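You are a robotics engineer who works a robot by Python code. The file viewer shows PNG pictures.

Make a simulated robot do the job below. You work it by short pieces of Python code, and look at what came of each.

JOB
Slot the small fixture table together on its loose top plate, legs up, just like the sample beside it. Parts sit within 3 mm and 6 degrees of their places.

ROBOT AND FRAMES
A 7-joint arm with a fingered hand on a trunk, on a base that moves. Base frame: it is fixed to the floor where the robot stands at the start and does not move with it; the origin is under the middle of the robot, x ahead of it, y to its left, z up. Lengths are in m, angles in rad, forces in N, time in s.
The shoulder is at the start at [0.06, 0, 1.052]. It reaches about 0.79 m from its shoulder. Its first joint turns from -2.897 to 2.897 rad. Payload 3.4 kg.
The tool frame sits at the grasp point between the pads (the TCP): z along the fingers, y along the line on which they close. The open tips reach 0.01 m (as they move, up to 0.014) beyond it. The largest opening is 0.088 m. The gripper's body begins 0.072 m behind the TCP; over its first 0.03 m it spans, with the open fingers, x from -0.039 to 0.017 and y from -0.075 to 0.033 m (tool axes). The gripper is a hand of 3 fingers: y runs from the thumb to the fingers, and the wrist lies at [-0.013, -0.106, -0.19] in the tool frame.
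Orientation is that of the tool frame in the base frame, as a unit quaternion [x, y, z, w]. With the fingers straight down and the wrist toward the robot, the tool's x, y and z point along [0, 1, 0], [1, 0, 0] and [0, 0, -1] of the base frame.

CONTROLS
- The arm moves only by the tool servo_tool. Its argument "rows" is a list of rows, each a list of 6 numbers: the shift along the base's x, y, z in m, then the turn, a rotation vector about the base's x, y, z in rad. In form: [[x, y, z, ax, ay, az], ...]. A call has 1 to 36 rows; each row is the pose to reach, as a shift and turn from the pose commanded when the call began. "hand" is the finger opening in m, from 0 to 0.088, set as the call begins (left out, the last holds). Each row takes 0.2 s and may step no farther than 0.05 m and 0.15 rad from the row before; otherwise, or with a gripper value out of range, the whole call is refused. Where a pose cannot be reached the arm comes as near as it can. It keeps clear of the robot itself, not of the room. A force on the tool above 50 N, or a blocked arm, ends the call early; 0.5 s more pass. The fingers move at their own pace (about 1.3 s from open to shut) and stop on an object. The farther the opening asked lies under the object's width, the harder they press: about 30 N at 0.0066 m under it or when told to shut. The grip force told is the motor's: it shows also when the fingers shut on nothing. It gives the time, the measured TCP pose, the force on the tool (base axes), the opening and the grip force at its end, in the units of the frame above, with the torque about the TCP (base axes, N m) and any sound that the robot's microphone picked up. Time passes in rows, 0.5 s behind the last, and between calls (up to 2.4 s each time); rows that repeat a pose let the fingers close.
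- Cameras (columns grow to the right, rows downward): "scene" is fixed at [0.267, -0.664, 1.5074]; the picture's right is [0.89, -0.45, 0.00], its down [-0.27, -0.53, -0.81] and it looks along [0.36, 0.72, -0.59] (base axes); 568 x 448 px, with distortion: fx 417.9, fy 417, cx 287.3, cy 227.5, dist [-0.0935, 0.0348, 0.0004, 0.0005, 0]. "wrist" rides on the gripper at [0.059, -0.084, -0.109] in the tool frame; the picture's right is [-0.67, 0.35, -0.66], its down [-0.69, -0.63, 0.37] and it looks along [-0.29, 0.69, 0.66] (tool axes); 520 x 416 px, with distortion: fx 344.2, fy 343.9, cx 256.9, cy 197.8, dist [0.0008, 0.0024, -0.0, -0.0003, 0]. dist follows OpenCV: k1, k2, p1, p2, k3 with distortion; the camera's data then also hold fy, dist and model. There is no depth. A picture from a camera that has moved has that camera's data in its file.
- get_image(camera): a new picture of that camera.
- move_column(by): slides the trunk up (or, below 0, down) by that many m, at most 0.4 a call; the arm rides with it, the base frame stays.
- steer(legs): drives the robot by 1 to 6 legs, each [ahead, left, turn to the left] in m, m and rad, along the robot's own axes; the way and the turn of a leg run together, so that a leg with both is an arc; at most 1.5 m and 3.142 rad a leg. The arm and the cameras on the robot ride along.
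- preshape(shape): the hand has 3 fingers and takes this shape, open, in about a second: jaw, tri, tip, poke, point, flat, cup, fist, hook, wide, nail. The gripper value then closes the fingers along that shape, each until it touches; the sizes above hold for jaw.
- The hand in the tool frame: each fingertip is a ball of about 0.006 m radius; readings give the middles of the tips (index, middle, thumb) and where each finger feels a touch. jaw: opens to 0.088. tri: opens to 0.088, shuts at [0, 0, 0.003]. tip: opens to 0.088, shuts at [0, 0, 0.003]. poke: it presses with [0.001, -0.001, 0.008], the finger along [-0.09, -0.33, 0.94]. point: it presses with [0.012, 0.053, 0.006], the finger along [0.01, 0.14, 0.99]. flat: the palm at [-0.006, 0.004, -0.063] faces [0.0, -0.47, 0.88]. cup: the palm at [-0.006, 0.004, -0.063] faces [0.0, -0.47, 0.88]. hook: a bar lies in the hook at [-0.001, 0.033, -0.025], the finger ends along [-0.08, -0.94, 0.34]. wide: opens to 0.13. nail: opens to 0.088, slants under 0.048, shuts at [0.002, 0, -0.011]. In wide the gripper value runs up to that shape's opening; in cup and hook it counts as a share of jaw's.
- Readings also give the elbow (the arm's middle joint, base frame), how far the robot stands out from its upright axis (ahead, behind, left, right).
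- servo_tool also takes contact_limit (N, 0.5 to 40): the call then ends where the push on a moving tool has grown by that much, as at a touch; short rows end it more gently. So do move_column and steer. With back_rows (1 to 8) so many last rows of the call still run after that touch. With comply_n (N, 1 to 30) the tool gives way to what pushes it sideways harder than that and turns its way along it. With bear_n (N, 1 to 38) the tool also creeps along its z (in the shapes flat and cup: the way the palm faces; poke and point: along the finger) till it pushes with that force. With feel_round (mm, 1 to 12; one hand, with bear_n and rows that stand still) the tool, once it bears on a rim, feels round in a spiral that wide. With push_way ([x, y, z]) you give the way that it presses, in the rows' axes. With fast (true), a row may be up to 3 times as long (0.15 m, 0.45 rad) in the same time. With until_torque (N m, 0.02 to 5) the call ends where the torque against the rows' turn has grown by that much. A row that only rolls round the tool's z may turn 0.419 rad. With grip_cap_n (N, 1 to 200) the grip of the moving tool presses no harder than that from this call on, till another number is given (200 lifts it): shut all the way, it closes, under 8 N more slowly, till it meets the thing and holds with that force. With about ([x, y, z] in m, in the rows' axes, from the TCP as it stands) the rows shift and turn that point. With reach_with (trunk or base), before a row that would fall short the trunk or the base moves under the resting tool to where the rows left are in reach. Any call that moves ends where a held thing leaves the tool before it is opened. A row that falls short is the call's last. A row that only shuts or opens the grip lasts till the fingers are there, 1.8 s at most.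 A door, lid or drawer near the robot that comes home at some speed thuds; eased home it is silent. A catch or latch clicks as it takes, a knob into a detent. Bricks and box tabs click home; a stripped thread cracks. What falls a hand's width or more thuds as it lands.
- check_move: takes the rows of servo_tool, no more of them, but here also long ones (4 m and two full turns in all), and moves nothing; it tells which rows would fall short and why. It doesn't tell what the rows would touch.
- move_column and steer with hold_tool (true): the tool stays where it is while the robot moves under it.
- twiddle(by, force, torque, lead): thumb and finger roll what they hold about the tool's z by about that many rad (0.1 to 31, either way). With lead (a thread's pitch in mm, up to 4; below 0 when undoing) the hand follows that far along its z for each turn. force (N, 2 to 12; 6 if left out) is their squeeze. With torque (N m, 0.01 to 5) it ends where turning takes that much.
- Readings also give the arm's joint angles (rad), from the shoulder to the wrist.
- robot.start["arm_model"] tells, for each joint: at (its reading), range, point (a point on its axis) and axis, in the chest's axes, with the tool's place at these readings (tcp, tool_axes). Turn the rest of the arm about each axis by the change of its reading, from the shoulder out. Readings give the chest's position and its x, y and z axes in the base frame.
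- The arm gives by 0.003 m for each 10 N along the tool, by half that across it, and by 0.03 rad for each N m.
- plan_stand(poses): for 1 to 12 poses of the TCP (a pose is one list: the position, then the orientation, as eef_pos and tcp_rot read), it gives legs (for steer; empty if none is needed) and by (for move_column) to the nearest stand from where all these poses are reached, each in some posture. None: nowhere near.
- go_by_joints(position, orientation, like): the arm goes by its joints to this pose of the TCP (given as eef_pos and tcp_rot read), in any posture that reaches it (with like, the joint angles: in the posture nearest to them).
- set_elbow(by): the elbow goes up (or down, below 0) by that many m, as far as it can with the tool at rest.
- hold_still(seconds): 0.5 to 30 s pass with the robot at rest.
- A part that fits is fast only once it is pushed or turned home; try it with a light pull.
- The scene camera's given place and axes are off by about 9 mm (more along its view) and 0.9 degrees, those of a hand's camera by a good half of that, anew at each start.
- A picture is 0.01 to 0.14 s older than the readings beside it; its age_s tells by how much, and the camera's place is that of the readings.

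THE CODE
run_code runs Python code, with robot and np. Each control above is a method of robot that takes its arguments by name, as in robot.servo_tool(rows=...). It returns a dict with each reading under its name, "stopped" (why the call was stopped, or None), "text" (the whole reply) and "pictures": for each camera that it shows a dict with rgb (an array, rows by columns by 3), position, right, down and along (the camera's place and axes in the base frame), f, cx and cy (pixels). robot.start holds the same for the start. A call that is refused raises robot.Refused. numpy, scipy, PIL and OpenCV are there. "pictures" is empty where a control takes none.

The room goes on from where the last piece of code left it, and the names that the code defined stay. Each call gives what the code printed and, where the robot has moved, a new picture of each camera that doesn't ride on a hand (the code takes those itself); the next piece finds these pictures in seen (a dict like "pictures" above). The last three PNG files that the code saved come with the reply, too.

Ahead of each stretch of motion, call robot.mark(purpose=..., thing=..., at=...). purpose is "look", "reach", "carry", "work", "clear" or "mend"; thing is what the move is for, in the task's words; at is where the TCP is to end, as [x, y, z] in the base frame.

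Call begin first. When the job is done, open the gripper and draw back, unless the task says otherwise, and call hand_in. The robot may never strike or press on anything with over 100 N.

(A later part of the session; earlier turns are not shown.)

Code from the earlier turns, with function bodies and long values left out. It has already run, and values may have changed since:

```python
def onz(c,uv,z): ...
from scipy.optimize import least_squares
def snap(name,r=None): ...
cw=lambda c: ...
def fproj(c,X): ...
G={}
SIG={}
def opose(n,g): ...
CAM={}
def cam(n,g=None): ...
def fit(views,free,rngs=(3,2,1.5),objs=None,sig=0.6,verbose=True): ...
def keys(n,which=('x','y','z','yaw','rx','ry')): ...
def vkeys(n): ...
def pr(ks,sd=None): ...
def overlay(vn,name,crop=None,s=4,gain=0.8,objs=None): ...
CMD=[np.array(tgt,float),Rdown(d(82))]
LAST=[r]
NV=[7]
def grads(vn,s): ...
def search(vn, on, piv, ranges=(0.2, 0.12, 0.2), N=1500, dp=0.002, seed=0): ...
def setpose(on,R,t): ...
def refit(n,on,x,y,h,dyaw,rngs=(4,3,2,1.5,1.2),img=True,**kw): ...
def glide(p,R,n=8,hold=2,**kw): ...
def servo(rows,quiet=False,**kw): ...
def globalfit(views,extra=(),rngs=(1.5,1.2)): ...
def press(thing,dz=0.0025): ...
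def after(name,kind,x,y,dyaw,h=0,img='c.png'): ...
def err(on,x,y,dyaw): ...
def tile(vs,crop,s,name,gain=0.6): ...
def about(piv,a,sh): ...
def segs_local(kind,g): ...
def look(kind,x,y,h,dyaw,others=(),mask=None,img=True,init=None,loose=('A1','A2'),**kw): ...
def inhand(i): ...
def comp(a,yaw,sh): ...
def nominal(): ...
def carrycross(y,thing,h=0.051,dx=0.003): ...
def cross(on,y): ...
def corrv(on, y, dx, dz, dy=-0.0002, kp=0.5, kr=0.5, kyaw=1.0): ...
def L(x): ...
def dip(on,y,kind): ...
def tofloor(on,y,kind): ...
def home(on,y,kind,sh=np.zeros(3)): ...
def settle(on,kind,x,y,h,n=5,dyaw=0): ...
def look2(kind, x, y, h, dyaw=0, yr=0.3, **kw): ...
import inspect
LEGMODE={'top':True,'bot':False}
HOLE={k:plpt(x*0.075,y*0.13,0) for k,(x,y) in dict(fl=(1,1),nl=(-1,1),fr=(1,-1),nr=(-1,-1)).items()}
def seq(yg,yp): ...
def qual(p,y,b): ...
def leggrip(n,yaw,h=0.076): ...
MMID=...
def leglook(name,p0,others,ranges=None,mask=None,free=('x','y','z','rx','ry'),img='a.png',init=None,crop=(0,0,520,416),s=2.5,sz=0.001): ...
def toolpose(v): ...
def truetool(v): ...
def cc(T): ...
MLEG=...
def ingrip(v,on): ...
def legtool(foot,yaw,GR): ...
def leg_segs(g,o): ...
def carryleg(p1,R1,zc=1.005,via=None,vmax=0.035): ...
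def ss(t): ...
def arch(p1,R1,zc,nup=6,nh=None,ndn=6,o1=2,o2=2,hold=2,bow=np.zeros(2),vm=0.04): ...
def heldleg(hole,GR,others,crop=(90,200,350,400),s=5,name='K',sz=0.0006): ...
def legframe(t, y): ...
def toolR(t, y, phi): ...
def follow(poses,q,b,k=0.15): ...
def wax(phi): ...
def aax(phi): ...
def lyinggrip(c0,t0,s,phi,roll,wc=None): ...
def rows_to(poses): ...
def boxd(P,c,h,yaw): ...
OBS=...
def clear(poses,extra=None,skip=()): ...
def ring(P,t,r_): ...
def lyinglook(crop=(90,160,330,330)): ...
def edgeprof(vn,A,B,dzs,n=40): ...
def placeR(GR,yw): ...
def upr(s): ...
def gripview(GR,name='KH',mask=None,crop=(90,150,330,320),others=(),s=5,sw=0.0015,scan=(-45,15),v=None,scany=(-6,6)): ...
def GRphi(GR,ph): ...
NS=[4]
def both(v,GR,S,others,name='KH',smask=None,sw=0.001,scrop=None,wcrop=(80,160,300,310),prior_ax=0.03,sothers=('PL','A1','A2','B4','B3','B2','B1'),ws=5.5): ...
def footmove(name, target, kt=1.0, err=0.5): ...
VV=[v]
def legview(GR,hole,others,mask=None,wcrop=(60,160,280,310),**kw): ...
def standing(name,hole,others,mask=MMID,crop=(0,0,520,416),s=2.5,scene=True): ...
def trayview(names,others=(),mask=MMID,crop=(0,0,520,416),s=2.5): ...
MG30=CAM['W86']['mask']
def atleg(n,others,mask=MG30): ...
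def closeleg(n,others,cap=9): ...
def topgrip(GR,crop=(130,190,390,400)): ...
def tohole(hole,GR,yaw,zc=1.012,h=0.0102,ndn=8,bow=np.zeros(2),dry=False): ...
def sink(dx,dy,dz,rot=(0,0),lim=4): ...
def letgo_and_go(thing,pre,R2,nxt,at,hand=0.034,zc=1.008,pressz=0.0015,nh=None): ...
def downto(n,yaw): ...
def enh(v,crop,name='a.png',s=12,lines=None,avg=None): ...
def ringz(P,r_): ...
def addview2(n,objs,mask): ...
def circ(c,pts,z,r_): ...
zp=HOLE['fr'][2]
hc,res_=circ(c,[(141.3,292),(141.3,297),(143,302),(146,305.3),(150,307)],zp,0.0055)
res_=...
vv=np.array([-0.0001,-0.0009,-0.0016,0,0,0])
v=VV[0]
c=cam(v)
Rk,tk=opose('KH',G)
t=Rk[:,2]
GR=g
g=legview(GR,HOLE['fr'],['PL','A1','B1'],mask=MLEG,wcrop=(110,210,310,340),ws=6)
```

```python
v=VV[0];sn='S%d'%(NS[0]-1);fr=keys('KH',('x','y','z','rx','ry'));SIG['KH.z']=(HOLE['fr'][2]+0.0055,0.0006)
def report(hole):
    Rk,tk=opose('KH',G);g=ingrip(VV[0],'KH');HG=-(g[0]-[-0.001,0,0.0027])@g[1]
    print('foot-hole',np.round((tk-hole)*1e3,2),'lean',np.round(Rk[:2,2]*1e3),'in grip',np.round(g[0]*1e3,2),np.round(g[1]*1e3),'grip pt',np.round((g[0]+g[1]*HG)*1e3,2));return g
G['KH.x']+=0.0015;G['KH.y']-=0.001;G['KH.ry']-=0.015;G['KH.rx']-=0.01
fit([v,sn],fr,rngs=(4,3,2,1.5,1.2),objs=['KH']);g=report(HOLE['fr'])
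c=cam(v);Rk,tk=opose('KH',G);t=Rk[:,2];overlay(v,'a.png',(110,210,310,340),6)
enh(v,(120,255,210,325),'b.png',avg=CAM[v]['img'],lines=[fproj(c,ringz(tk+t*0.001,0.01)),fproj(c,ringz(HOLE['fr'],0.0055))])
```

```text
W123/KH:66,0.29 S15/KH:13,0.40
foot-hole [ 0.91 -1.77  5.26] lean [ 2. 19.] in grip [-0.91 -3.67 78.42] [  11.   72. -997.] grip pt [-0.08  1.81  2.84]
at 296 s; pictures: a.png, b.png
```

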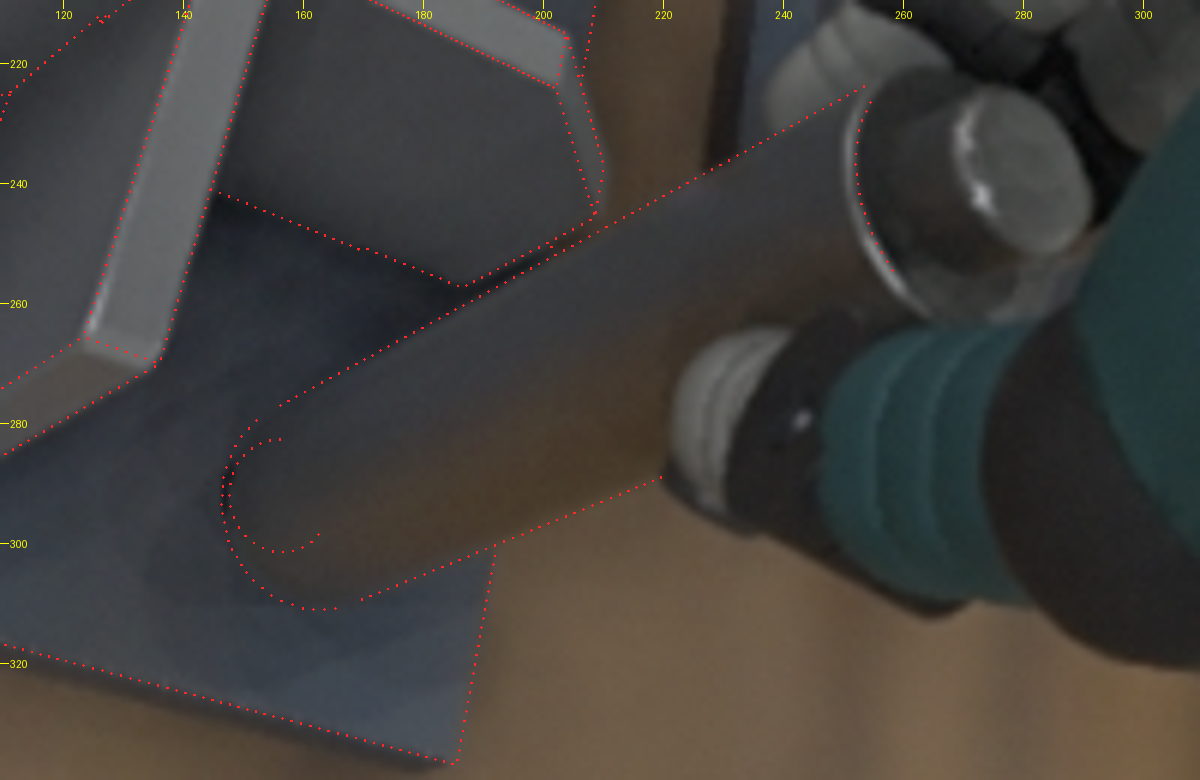

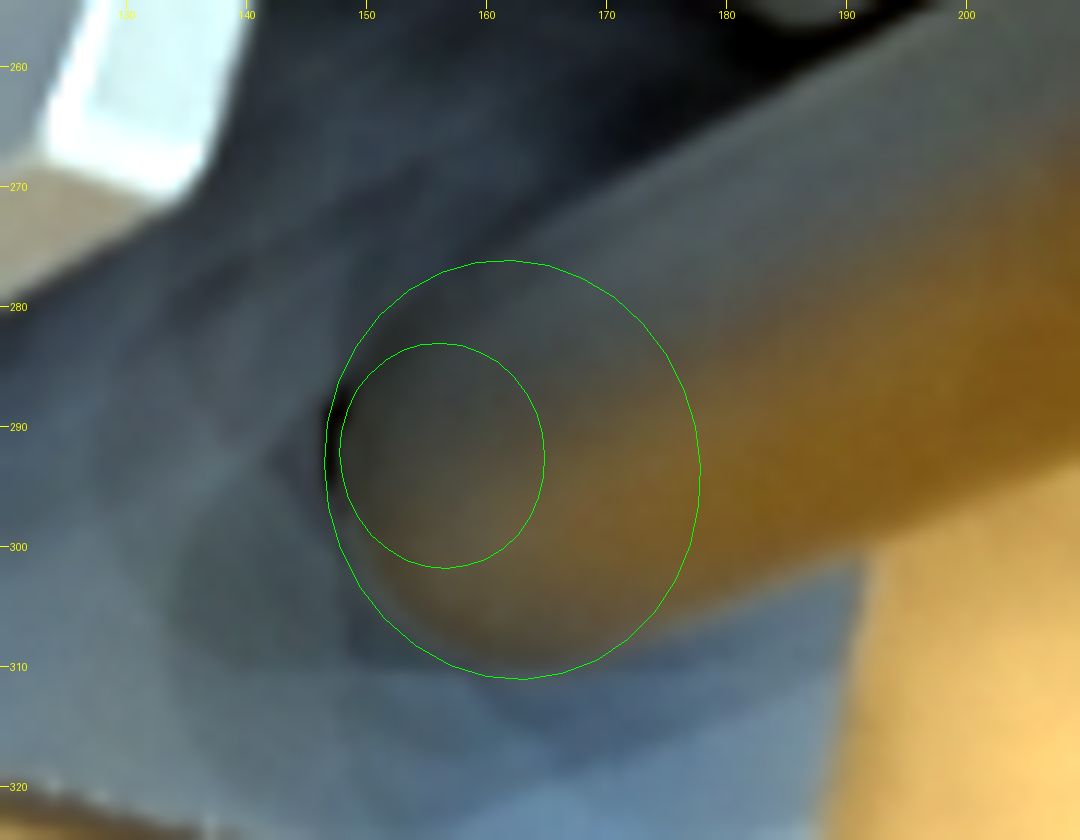

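```python
src=inspect.getsource(both).replace("rngs=(2,1.5,1.2,1.2)","rngs=RN[0]");exec(src);RN=[(4,3,2,1.5,1.2)]
GR=g
r=servo([[0,0,z*1e-3,0,0,0] for z in(0.9,1.9,2.4,2.4,2.4)])
def hover(hole,others,GR):
    g=legview(GR,hole,others,mask=MLEG,wcrop=(110,210,310,340),ws=6)
    v=VV[0];c=cam(v);Rk,tk=opose('KH',G);t=Rk[:,2]
    enh(v,(120,255,210,325),'b.png',avg=CAM[v]['img'],lines=[fproj(c,ringz(tk+t*0.001,0.01)),fproj(c,ringz(hole,0.0055))]);return g
g=hover(HOLE['fr'],['PL','A1','B1'],GR)
```

```text
stop:  | t 297.3 pos [0.6747, -0.0347, 0.9453] err mm [-1.2 -1.9  1. ] mrad [5.6 6.  0.9] F [-0.17, -0.36, -2.25] T [0.02, -0.03, -0.01] open 0.0116 grip 8.9
{'touch': [[0.0038, 0.0099, 0.0025], [-0.0071, 0.007, 0.0023], [-0.0014, -0.0091, 0.0031]]}
W124/PL:172,0.18 W124/A1:268,0.17 W124/B1:244,0.22
W124/KH:65,0.29 S16/KH:9,0.30
in grip foot [ 0.76 -2.27 78.9 ] axis [  -9.   56. -998.] phi 0.5 grip pt [0.06 1.99 2.8 ] h 76.2 sd [0.33, 0.28, 0.52, 4.31, 4.27]
foot [ 0.6757 -0.0307  0.8665] axis [ 0.013 -0.005  1.   ]
foot-hole [-0.82 -0.52  7.88] tip [-0.9  -0.49  1.38] lean [13. -5.] tool err [-0.1 -0.2  1.1]
at 297 s; pictures: scene, a.png, b.png
```

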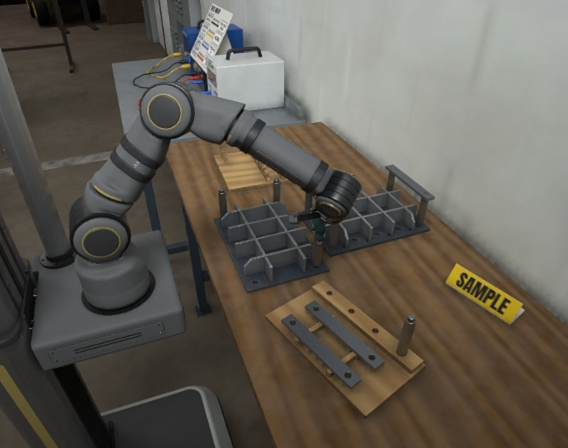

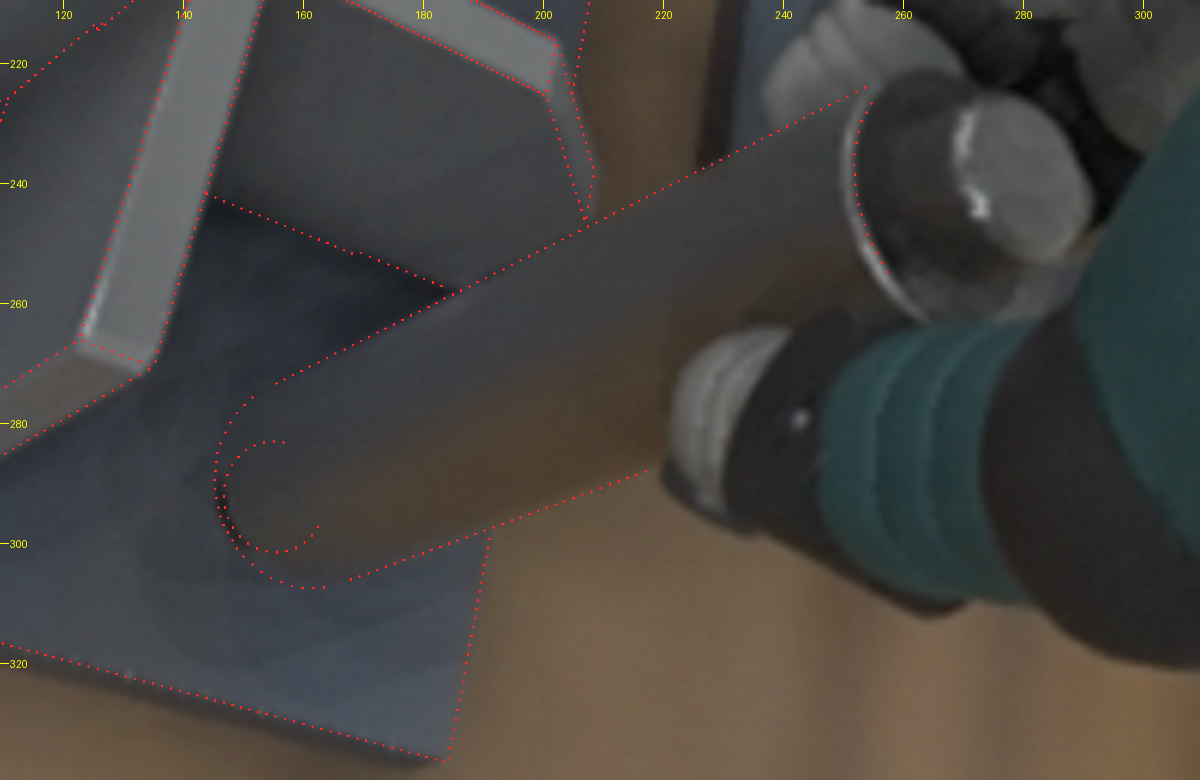

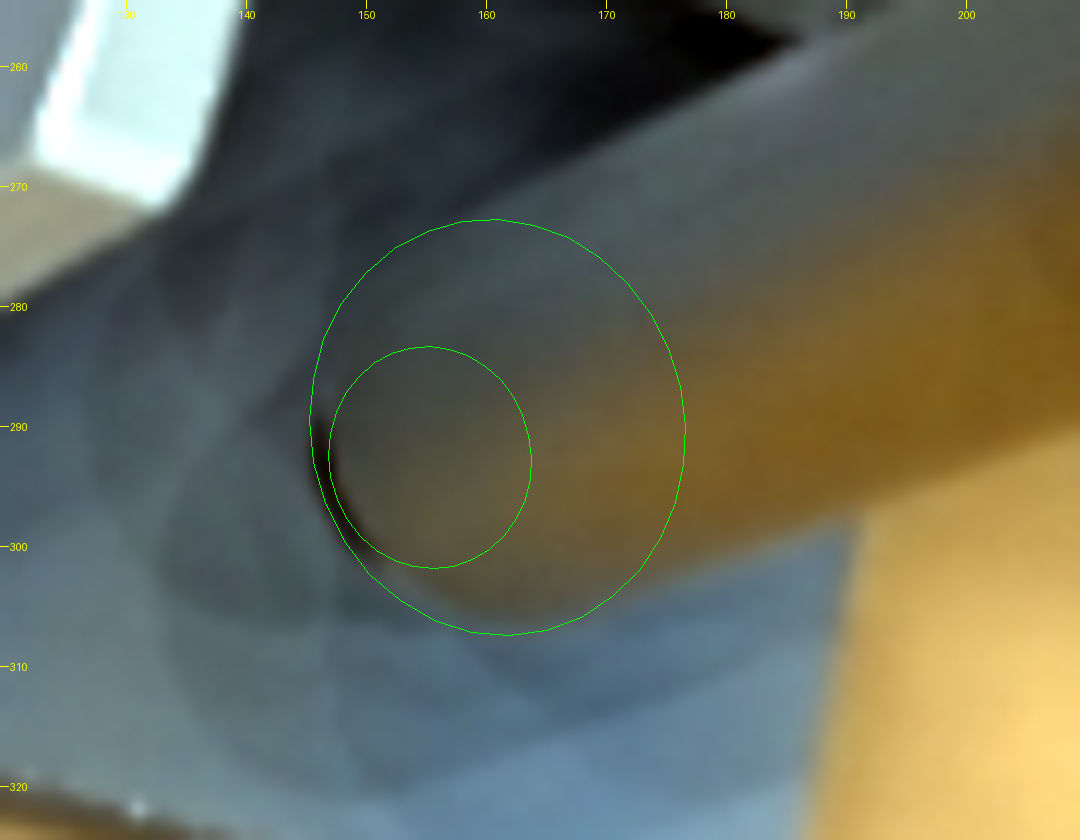

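```python
GR=g
rows=[[0,0,-z*1e-3,0,0,0] for z in(0.5,1.1,1.7,2.3,2.9,3.5,4.2,5.2,6.5,8,9.3,10.2,10.2)]
r=servo(rows,contact_limit=3.5)
g=hover(HOLE['fr'],['PL','A1','B1'],GR)
```

```text
stop:  | t 300.3 pos [0.6754, -0.0353, 0.937] err mm [-0.5 -2.5  2.9] mrad [5.6 6.  0.9] F [-0.5, 0.2, -1.4] T [0.0, 0.0, 0.03] open 0.0108 grip 9.3
{'touch': [[0.0041, 0.0096, 0.0029], [-0.006, 0.0064, 0.0033], [0.0007, -0.0094, 0.0035]]}
W125/PL:162,0.19 W125/A1:272,0.14 W125/B1:255,0.16
W125/KH:60,0.23 S17/KH:10,0.52
in grip foot [ 0.39 -1.08 78.93] axis [  -2.   44. -999.] phi 0.1 grip pt [0.26 2.25 2.8 ] h 76.2 sd [0.3, 0.26, 0.53, 4.24, 3.94]
foot [ 0.6772 -0.0299  0.857 ] axis [ 0.001 -0.013  1.   ]
foot-hole [ 0.74  0.28 -1.61] tip [ 0.74  0.36 -8.1 ] lean [  1. -13.] tool err [ 0.7 -0.3  1.8]
at 300 s; pictures: scene, a.png, b.png
```

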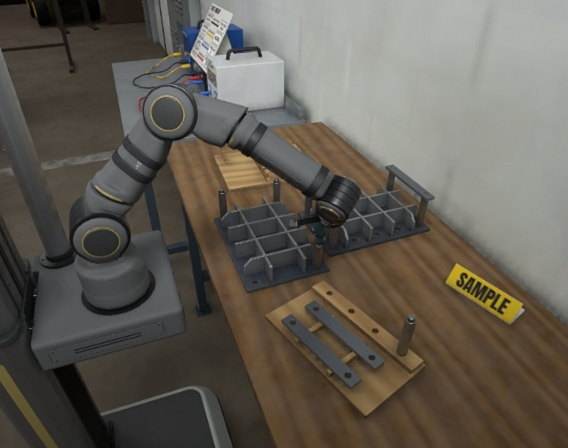

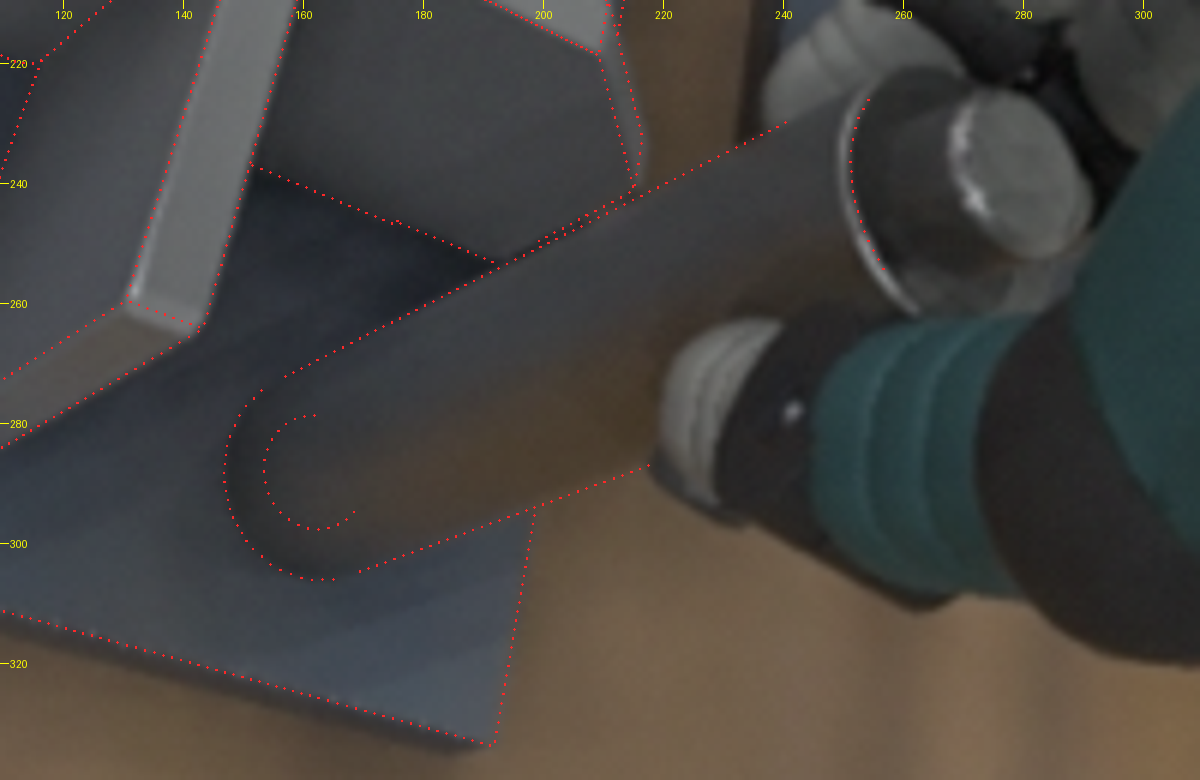

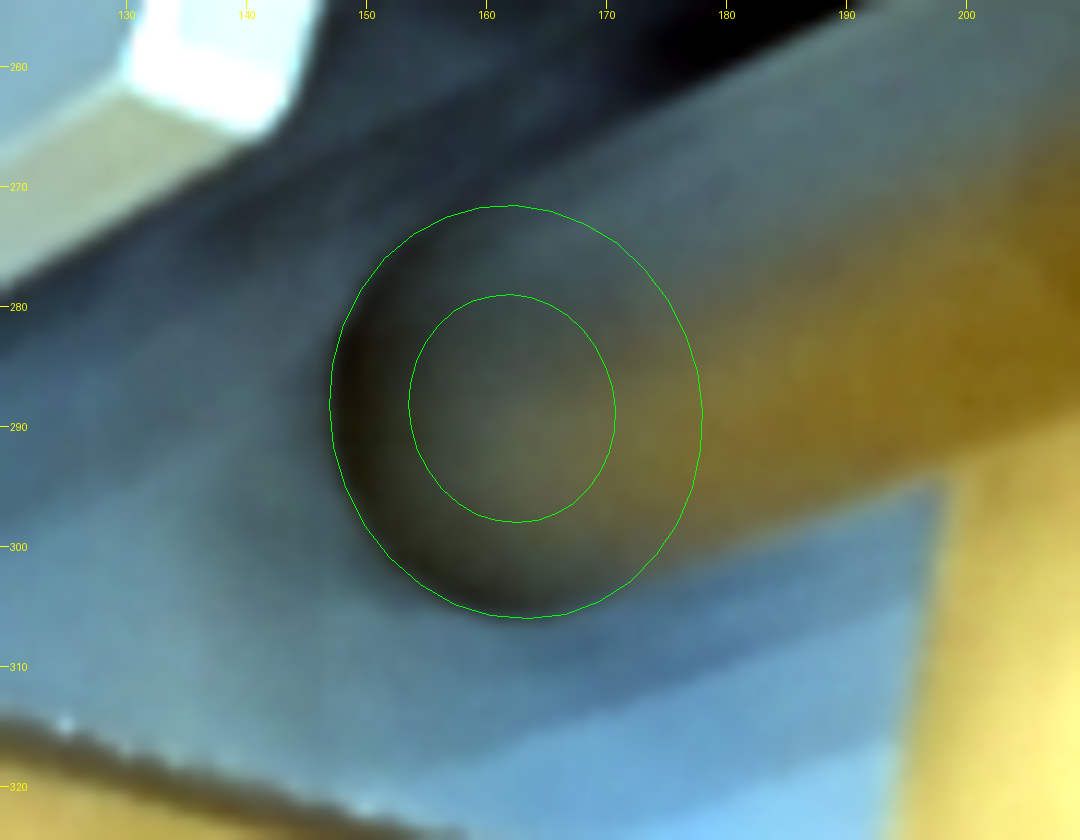

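```python
LOFF=np.array([0.0003,0.0008,0.0027])
OBS['Lfr']=(HOLE['fr']+[0,0,0.048],np.array([0.01,0.01,0.049]),0)
p2,R2=leggrip('G4',3)
r=letgo_and_go('leg',p2+[0,0,0.045],R2,'leg',p2,pressz=0.0018)
if r:
    v='W%d'%NV[0];NV[0]+=1;snap(v,r);addview2(v,['G4'],MMID);VV[0]=v;LEGMODE['top']=True
    sd=fit([v,'W114','W116'],keys('G4','xy')+vkeys(v),rngs=(4,3,2,1.5,1.2));pr(keys('G4','xy')+vkeys(v));overlay(v,'a.png',(0,0,520,416),2.5)
    print('true-cmd',np.round((truetool(v)[0]-CMD[0])*1e3,1))
```

```text
stop:  | t 301.0 pos [0.6771, -0.0333, 0.9359] err mm [ 1.2 -0.5  3.6] mrad [5.2 4.  0.8] F [0.3, 0.0, 2.0] T [0.02, 0.04, 0.0] open 0.0109 grip 9.1
{'touch': [[0.0039, 0.0097, 0.0043], [-0.0064, 0.0062, 0.003], [0.0007, -0.0081, 0.0032]]}
stop:  | t 302.7 pos [0.6745, -0.0323, 0.9707] err mm [-1.4  0.5  2.4] mrad [ 3.2  4.5 -1.2] F [0.1, -0.6, -0.8] T [-0.02, 0.02, -0.02] open 0.0321 grip 0.2
17 {'Lfr': (7.7, 0, 0)}
every row is in reach
fingertips at the last pose, as now bent (base frame): [[0.708, -0.319, 0.997]
stop:  | t 306.3 pos [0.6849, -0.3263, 1.0003] err mm [-0.4 -1.6  2.3] mrad [ 7.4 -2.3  5.8] F [-0.1, 0.4, 0.2] T [-0.01, 0.01, 0.03] open 0.0321 grip 0.0
[0.421, 0.864, -0.738, 1.031, 1.223, 1.223, -1.365]
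W126/G4:60,0.35 W114/G3:50,0.24 W114/G4:52,0.28 W116/G3:65,0.22 W116/G4:87,0.20
G4.x=686.30, G4.y=-324.41, vW126.0=0.45, vW126.1=-0.17, vW126.2=0.19, vW126.3=0.52, vW126.4=1.60, vW126.5=-0.48
true-cmd [ 0.5 -0.4  2.1]
at 306 s; pictures: scene, a.png
```

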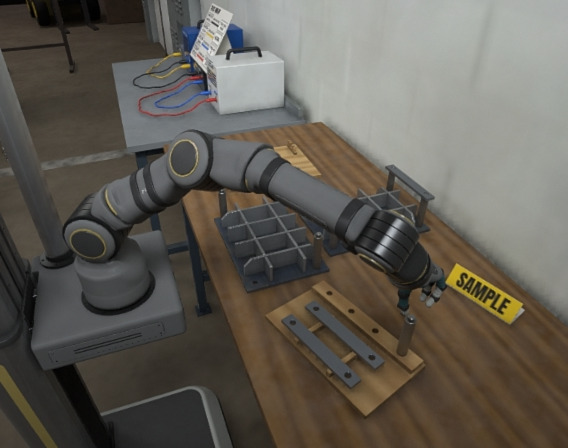

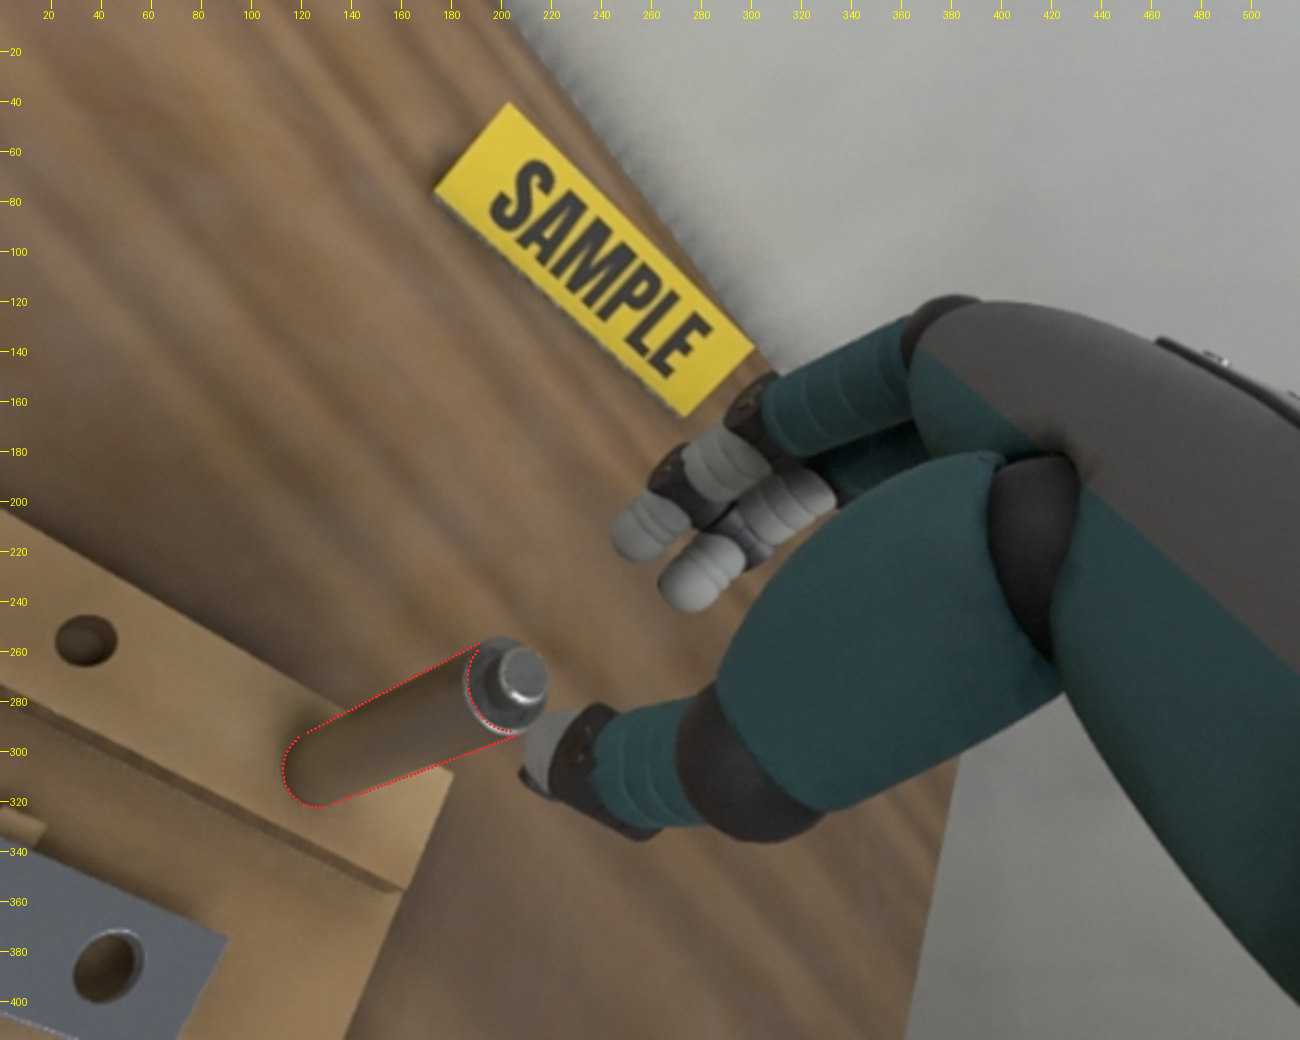

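```python
p2,R2=leggrip('G4',3);vv=np.r_[p2-[0.0002,-0.0003,0.001]-CMD[0],0,0,0]
r=servo([L(np.r_[vv[:2]*min(1,f*2),vv[2]*f,0,0,0]) for f in(0.1,0.3,0.55,0.76,0.9,0.97,1,1)])
def atleg2(n,mask=MG30):
    v='W%d'%NV[0];NV[0]+=1;snap(v,LAST[0]);addview2(v,[n],mask);VV[0]=v
    for k in vkeys(v)[3:]:SIG[k]=(0,0.0015)
    fit([v],vkeys(v),rngs=(6,4,3,2,1.5,1.2));overlay(v,'a.png',(100,190,400,410),4)
    pt,Rt=truetool(v);Rk,tk=opose(n,G);gp=Rt.T@(tk+Rk[:,2]*0.076-pt);print('leg in tool',np.round(gp*1e3,2),'true-cmd',np.round((pt-CMD[0])*1e3,1));return v,gp
def closeleg2(n):
    r=servo([[0]*6]*2,hand=0.0,grip_cap_n=9);print(r['fingertips'],cc(r['fingertips']))
    pt,Rt=truetool(VV[0]);g=(Rt.T@(opose(n,G)[1]-pt),Rt.T@np.array([0,0,1.]));return topgrip(g)
v,gp=atleg2('G4')
if -0.5<gp[0]*1e3<1.1:GR=closeleg2('G4')
```

```text
stop:  | t 308.0 pos [0.6843, -0.3252, 0.953] err mm [-0.9 -0.7  1. ] mrad [ 7.4 -2.3  5.8] F [-0.1, 0.0, 0.6] T [-0.02, -0.02, 0.02] open 0.0321 grip 0.0
W127/G4:67,0.25
leg in tool [-0.01  0.76  3.14] true-cmd [ 0.2 -0.   1.4]
stop:  | t 309.6 pos [0.6844, -0.3252, 0.9532] err mm [-0.8 -0.7  1.2] mrad [ 7.4 -2.3  5.8] F [0.16, 0.12, 0.47] T [-0.01, -0.03, -0.02] open 0.0103 grip 6.5
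{'touch': [[0.0042, 0.0077, 0.0042], [-0.0068, 0.0056, 0.0033], [-0.0004, -0.0115, 0.0031]]}
[[0.0054, 0.0102, 0.0044], [-0.0093, 0.0106, 0.0028], [-0.0004, -0.0154, 0.0028]] (array([-2.3, -1.5]), np.float64(14.0))
W128/KH:62,0.17
in grip [-0.4  -2.83 79.68] [   1.   33. -999.] grip pt [-0.35 -0.26  2.69]
at 310 s; pictures: scene, a.png
```

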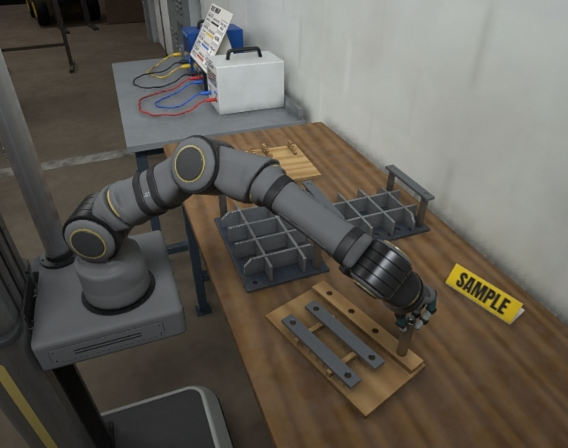

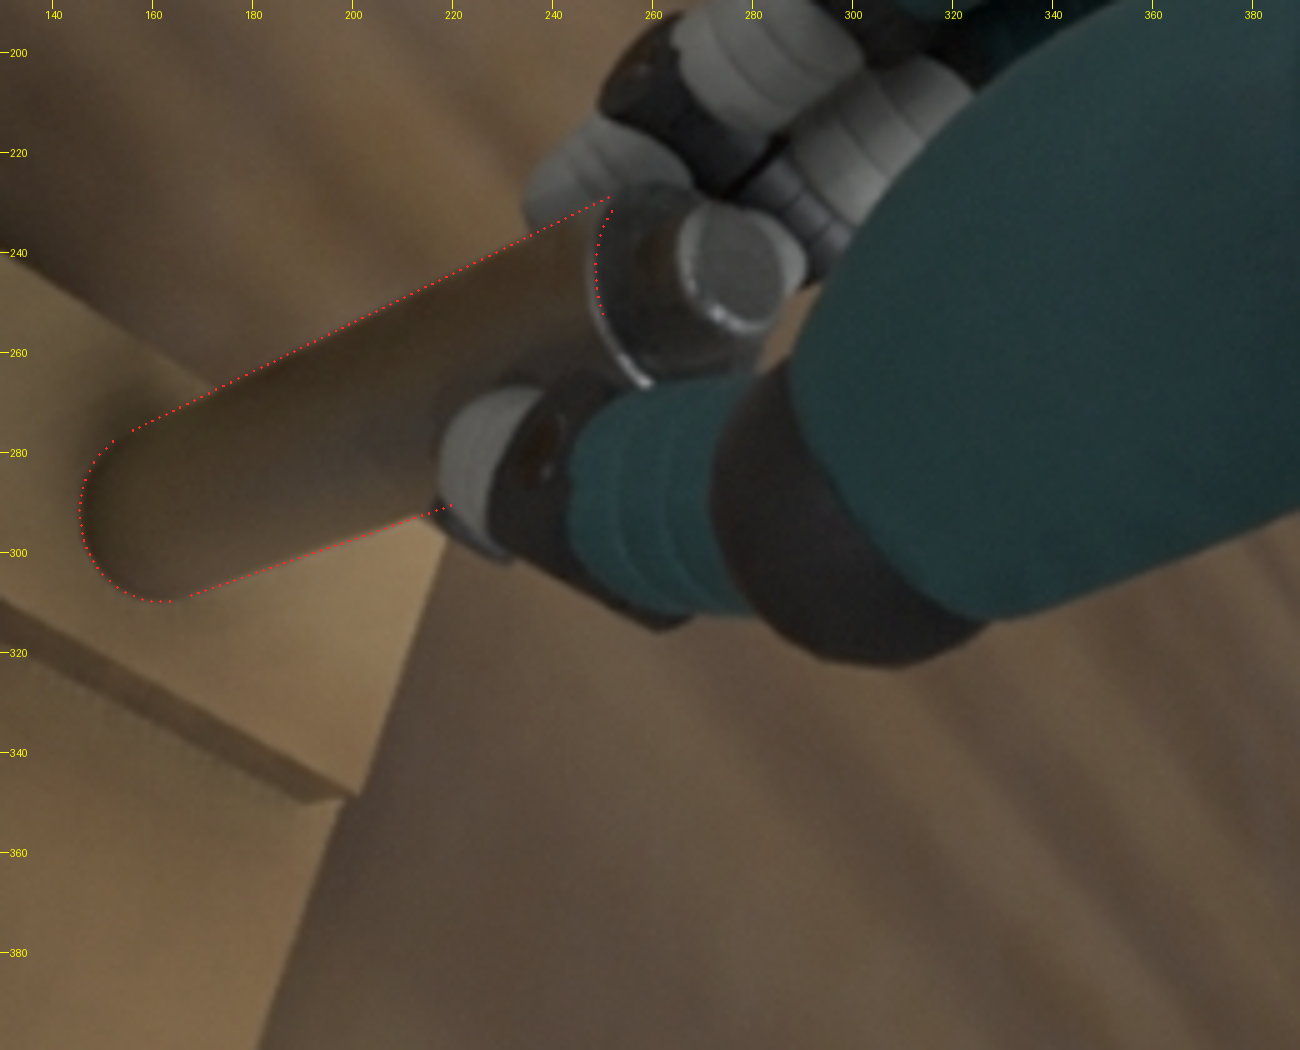

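```python
a=np.array([0.001,0.045,-1]);GR=(GR[0]+[0,-0.0007,0],a/np.linalg.norm(a))
r=tohole(HOLE['nr'],GR,85,zc=0.992,h=0.0095,ndn=8)
if r:g=hover(HOLE['nr'],['PL','A2','B1'],GR)
```

```text
30 {'table': (8.2, 27, 19), 'ribsL': (17.0, 18, 20), 'ribsC': (17.0, 29, 20)}
0.0 0.46 [0.17, 0.17, -0.34, 2.1, 0.66, 1.34, -2.4]
every row is in reach
fingertips at the last pose, as now bent (base frame): [[0.523, -0.006, 0.946]
stop:  | t 315.7 pos [0.5266, -0.0172, 0.9482] err mm [-0.2 -0.7  0.3] mrad [7.2 4.6 3.4] F [0.31, -0.01, -2.16] T [-0.02, 0.01, -0.01] open 0.0101 grip 9.0
{'touch': [[0.0046, 0.0083, 0.0038], [-0.0074, 0.0063, 0.0023], [-0.0017, -0.0113, 0.0028]]}
[[0.0054, 0.0102, 0.0044], [-0.0092, 0.0088, 0.0022], [-0.0014, -0.0149, 0.0031]] [0.017, 0.188, -0.511, 2.094, 0.686, 1.367, -2.428]
W129/PL:193,0.09 W129/A2:109,0.20 W129/B1:140,0.24
W129/KH:63,0.20 S18/KH:13,0.15
in grip foot [-1.22 -4.83 79.92] axis [  11.   58. -998.] phi -0.6 grip pt [-0.34 -0.33  2.69] h 77.4 sd [0.25, 0.31, 0.53, 4.79, 3.34]
foot [ 0.5286 -0.0173  0.869 ] axis [-0.006  0.007  1.   ]
foot-hole [ 1.48 -0.89 10.35] tip [ 1.52 -0.93  3.85] lean [-6.  7.] tool err [ 1.1 -0.1  1.2]
at 316 s; pictures: scene, a.png, b.png
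```

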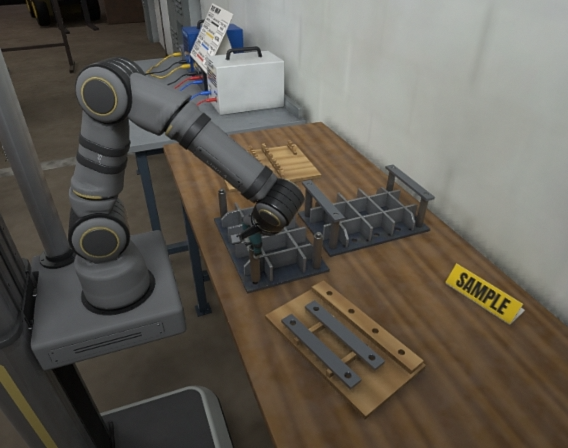

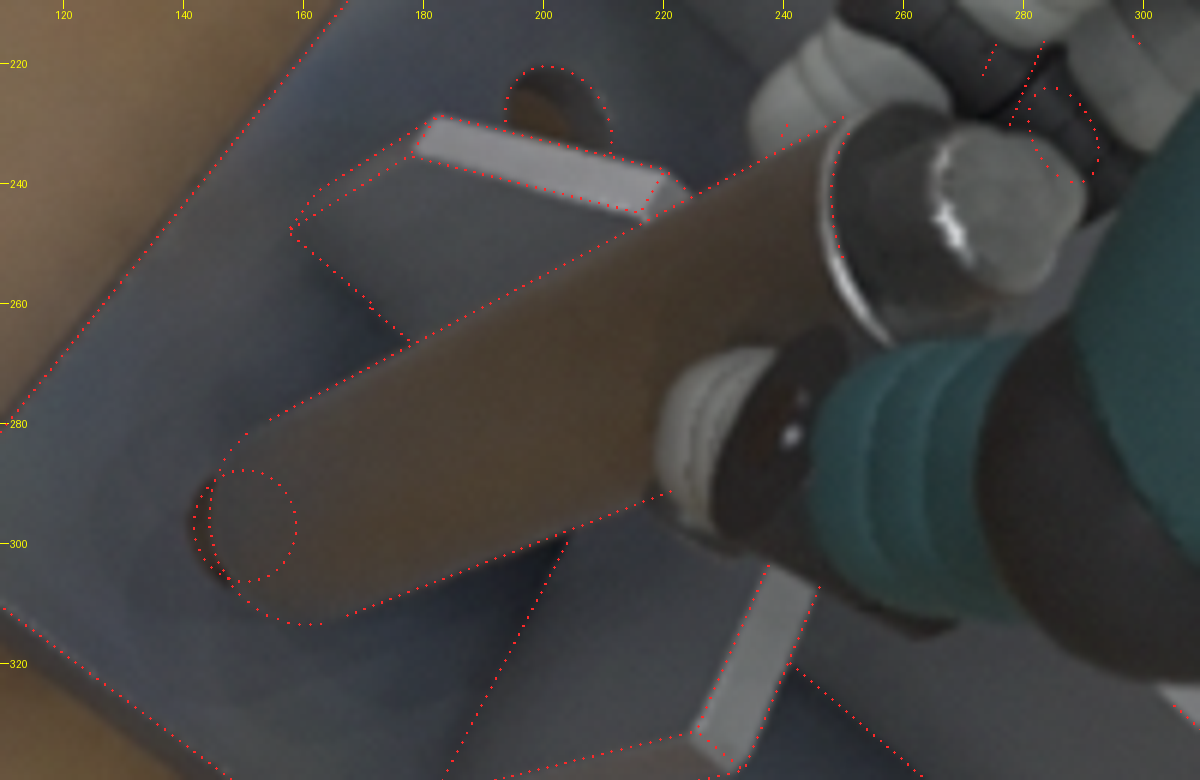

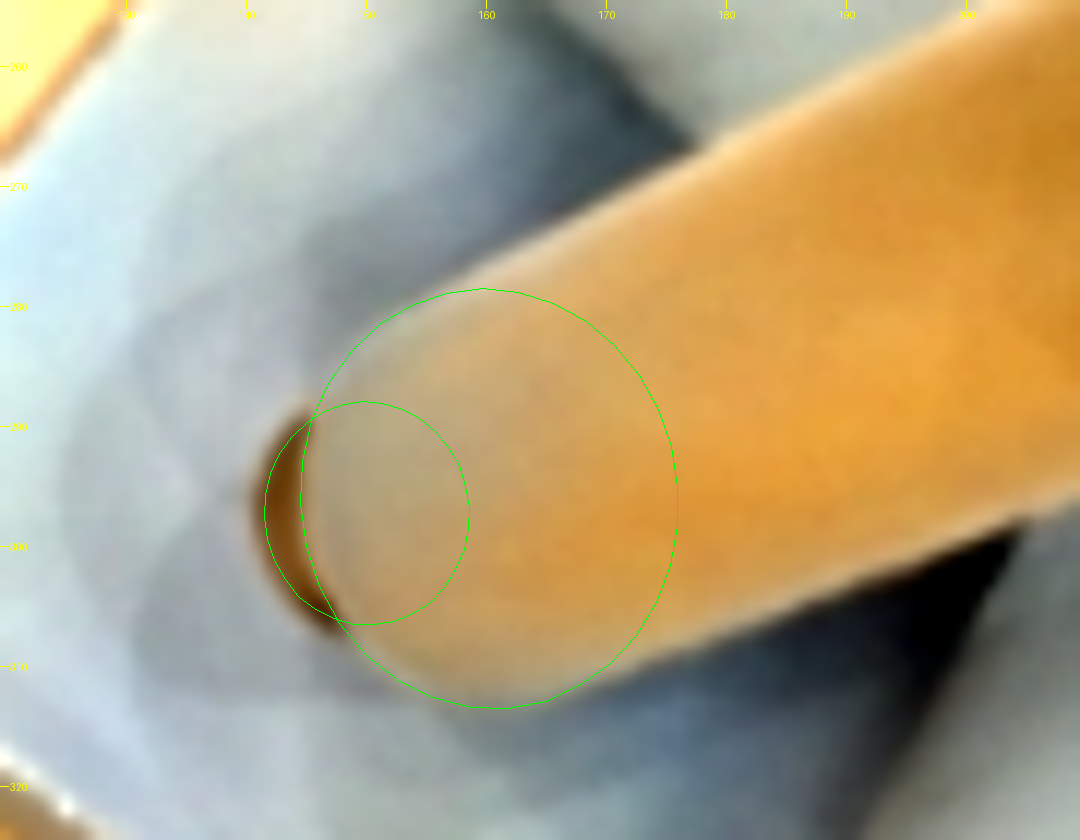

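```python
GR=g
vv=np.array([-0.0008,0.0009,-0.0033,0,0,0]);r=servo([L(vv*f) for f in(0.25,0.55,0.85,1,1,1)])
g=hover(HOLE['nr'],['PL','A2','B1'],GR)
```

```text
stop:  | t 317.0 pos [0.5255, -0.0167, 0.9458] err mm [-0.5 -1.1  1.2] mrad [3.2 4.8 3.4] F [0.01, -0.28, -2.15] T [-0.02, 0.03, 0.03] open 0.0101 grip 8.9
{'touch': [[0.0042, 0.0085, 0.0034], [-0.0076, 0.0064, 0.0025], [-0.0019, -0.0113, 0.0029]]}
W130/PL:186,0.09 W130/A2:100,0.16 W130/B1:145,0.16
W130/KH:62,0.15 S19/KH:11,0.26
in grip foot [-0.67 -5.5  79.93] axis [   5.   65. -998.] phi -0.3 grip pt [-0.28 -0.44  2.67] h 77.4 sd [0.26, 0.32, 0.53, 4.88, 3.53]
foot [ 0.5273 -0.0172  0.8661] axis [0.001 0.013 1.   ]
foot-hole [ 0.22 -0.76  7.45] tip [ 0.21 -0.85  0.95] lean [ 1. 13.] tool err [ 1.2 -0.3  1.6]
at 317 s; pictures: scene, a.png, b.png
```

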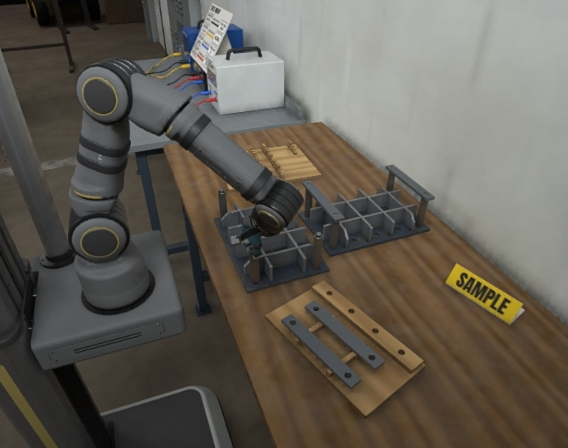

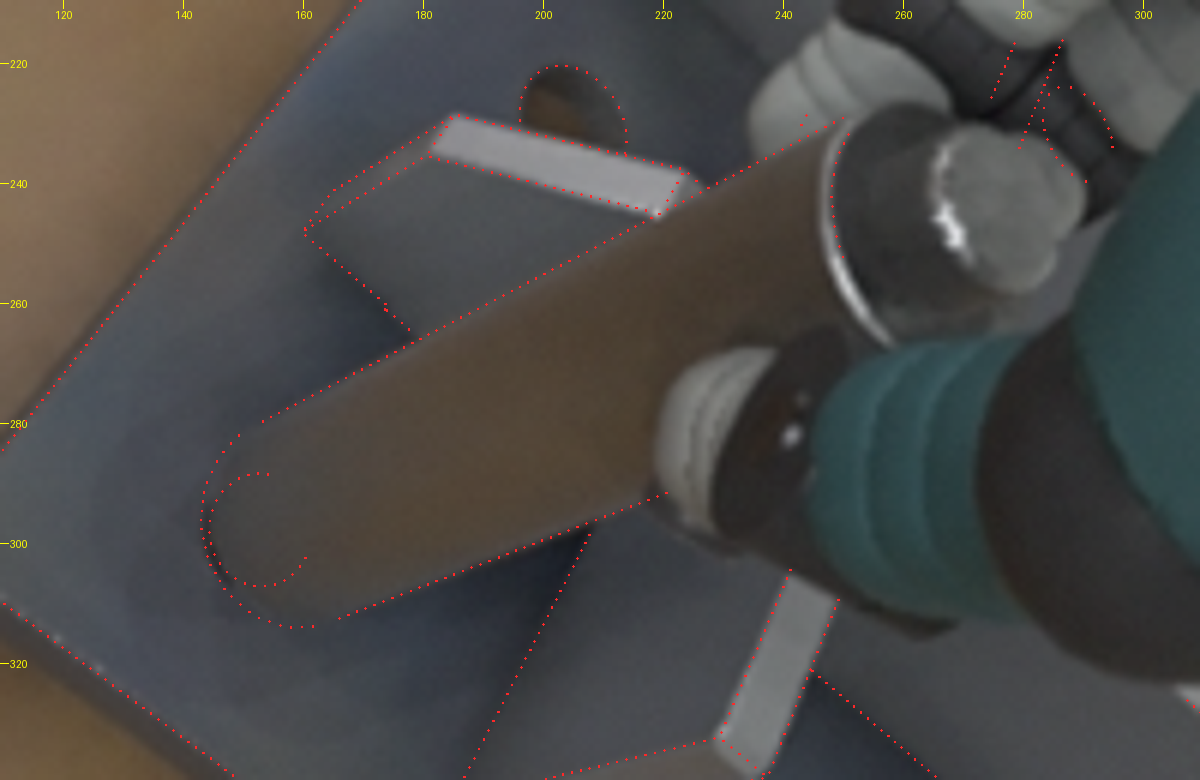

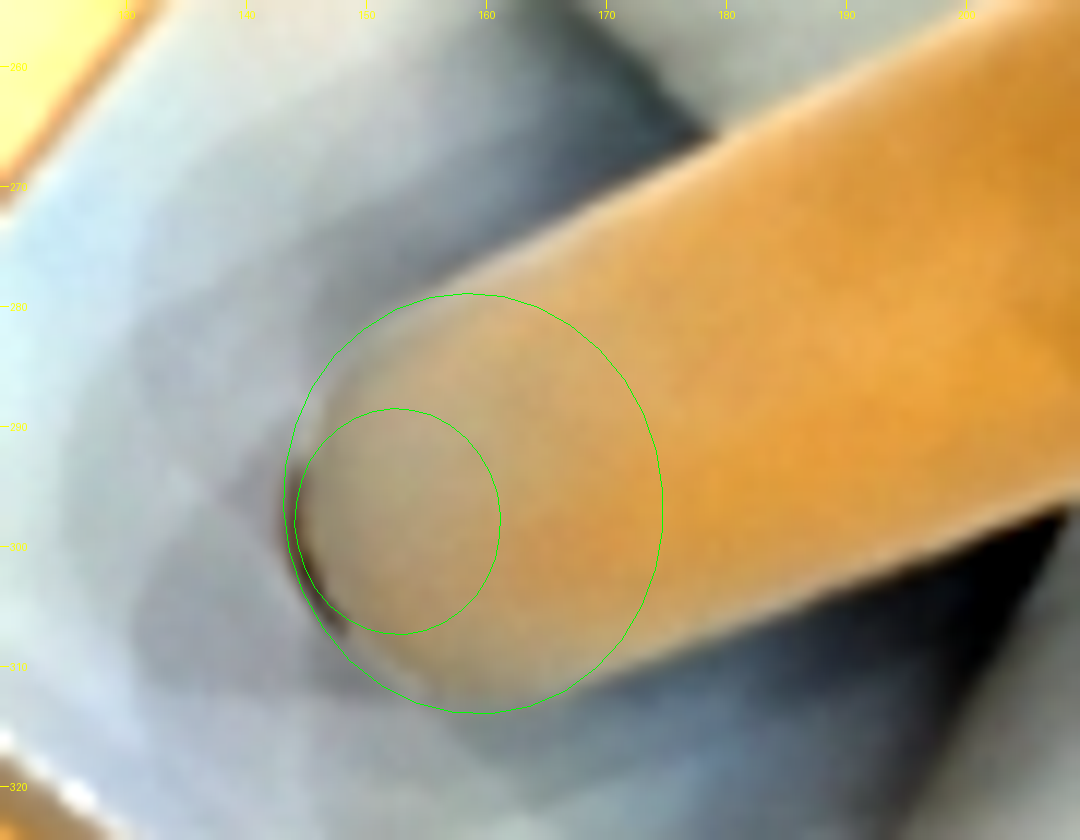

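```python
rows=[[-0.2e-3*min(1,(i+1)/2),0.35e-3*min(1,(i+1)/2),-z*1e-3,0,0,0] for i,z in enumerate((0.5,1.1,1.7,2.3,2.9,3.5,4.2,5.2,6.5,8,9.3,10.4,10.4))]
r=servo(rows,contact_limit=3.5)
g=hover(HOLE['nr'],['PL','A2','B1'],GR)
```

```text
stop: stopped in row 13: the force on the tool changed by as much as was asked; the commanded pose now lies on the row's line, as far along as the tool got | t 320.3 pos [0.526, -0.0148, 0.9369] err mm [ 0.2  0.4 -0. ] mrad [3.2 4.8 3.4] F [0.0, 0.1, -0.5] T [0.01, 0.02, 0.01] open 0.011 grip 8.9
{'touch': [[0.0046, 0.0077, 0.0037], [-0.0072, 0.0051, 0.0026], [-0.001, -0.0105, 0.0025]]}
W131/PL:177,0.10 W131/A2:105,0.22 W131/B1:144,0.13
W131/KH:65,0.19 S20/KH:15,0.38
in grip foot [-0.66 -5.37 79.31] axis [   7.   67. -998.] phi -0.4 grip pt [-0.16 -0.25  2.69] h 76.8 sd [0.24, 0.29, 0.52, 4.44, 3.28]
foot [ 0.5271 -0.0162  0.8581] axis [-0.     0.016  1.   ]
foot-hole [ 0.03  0.18 -0.56] tip [ 0.03  0.08 -7.05] lean [-0. 16.] tool err [1.2 0.3 0.7]
at 320 s; pictures: scene, a.png, b.png
```

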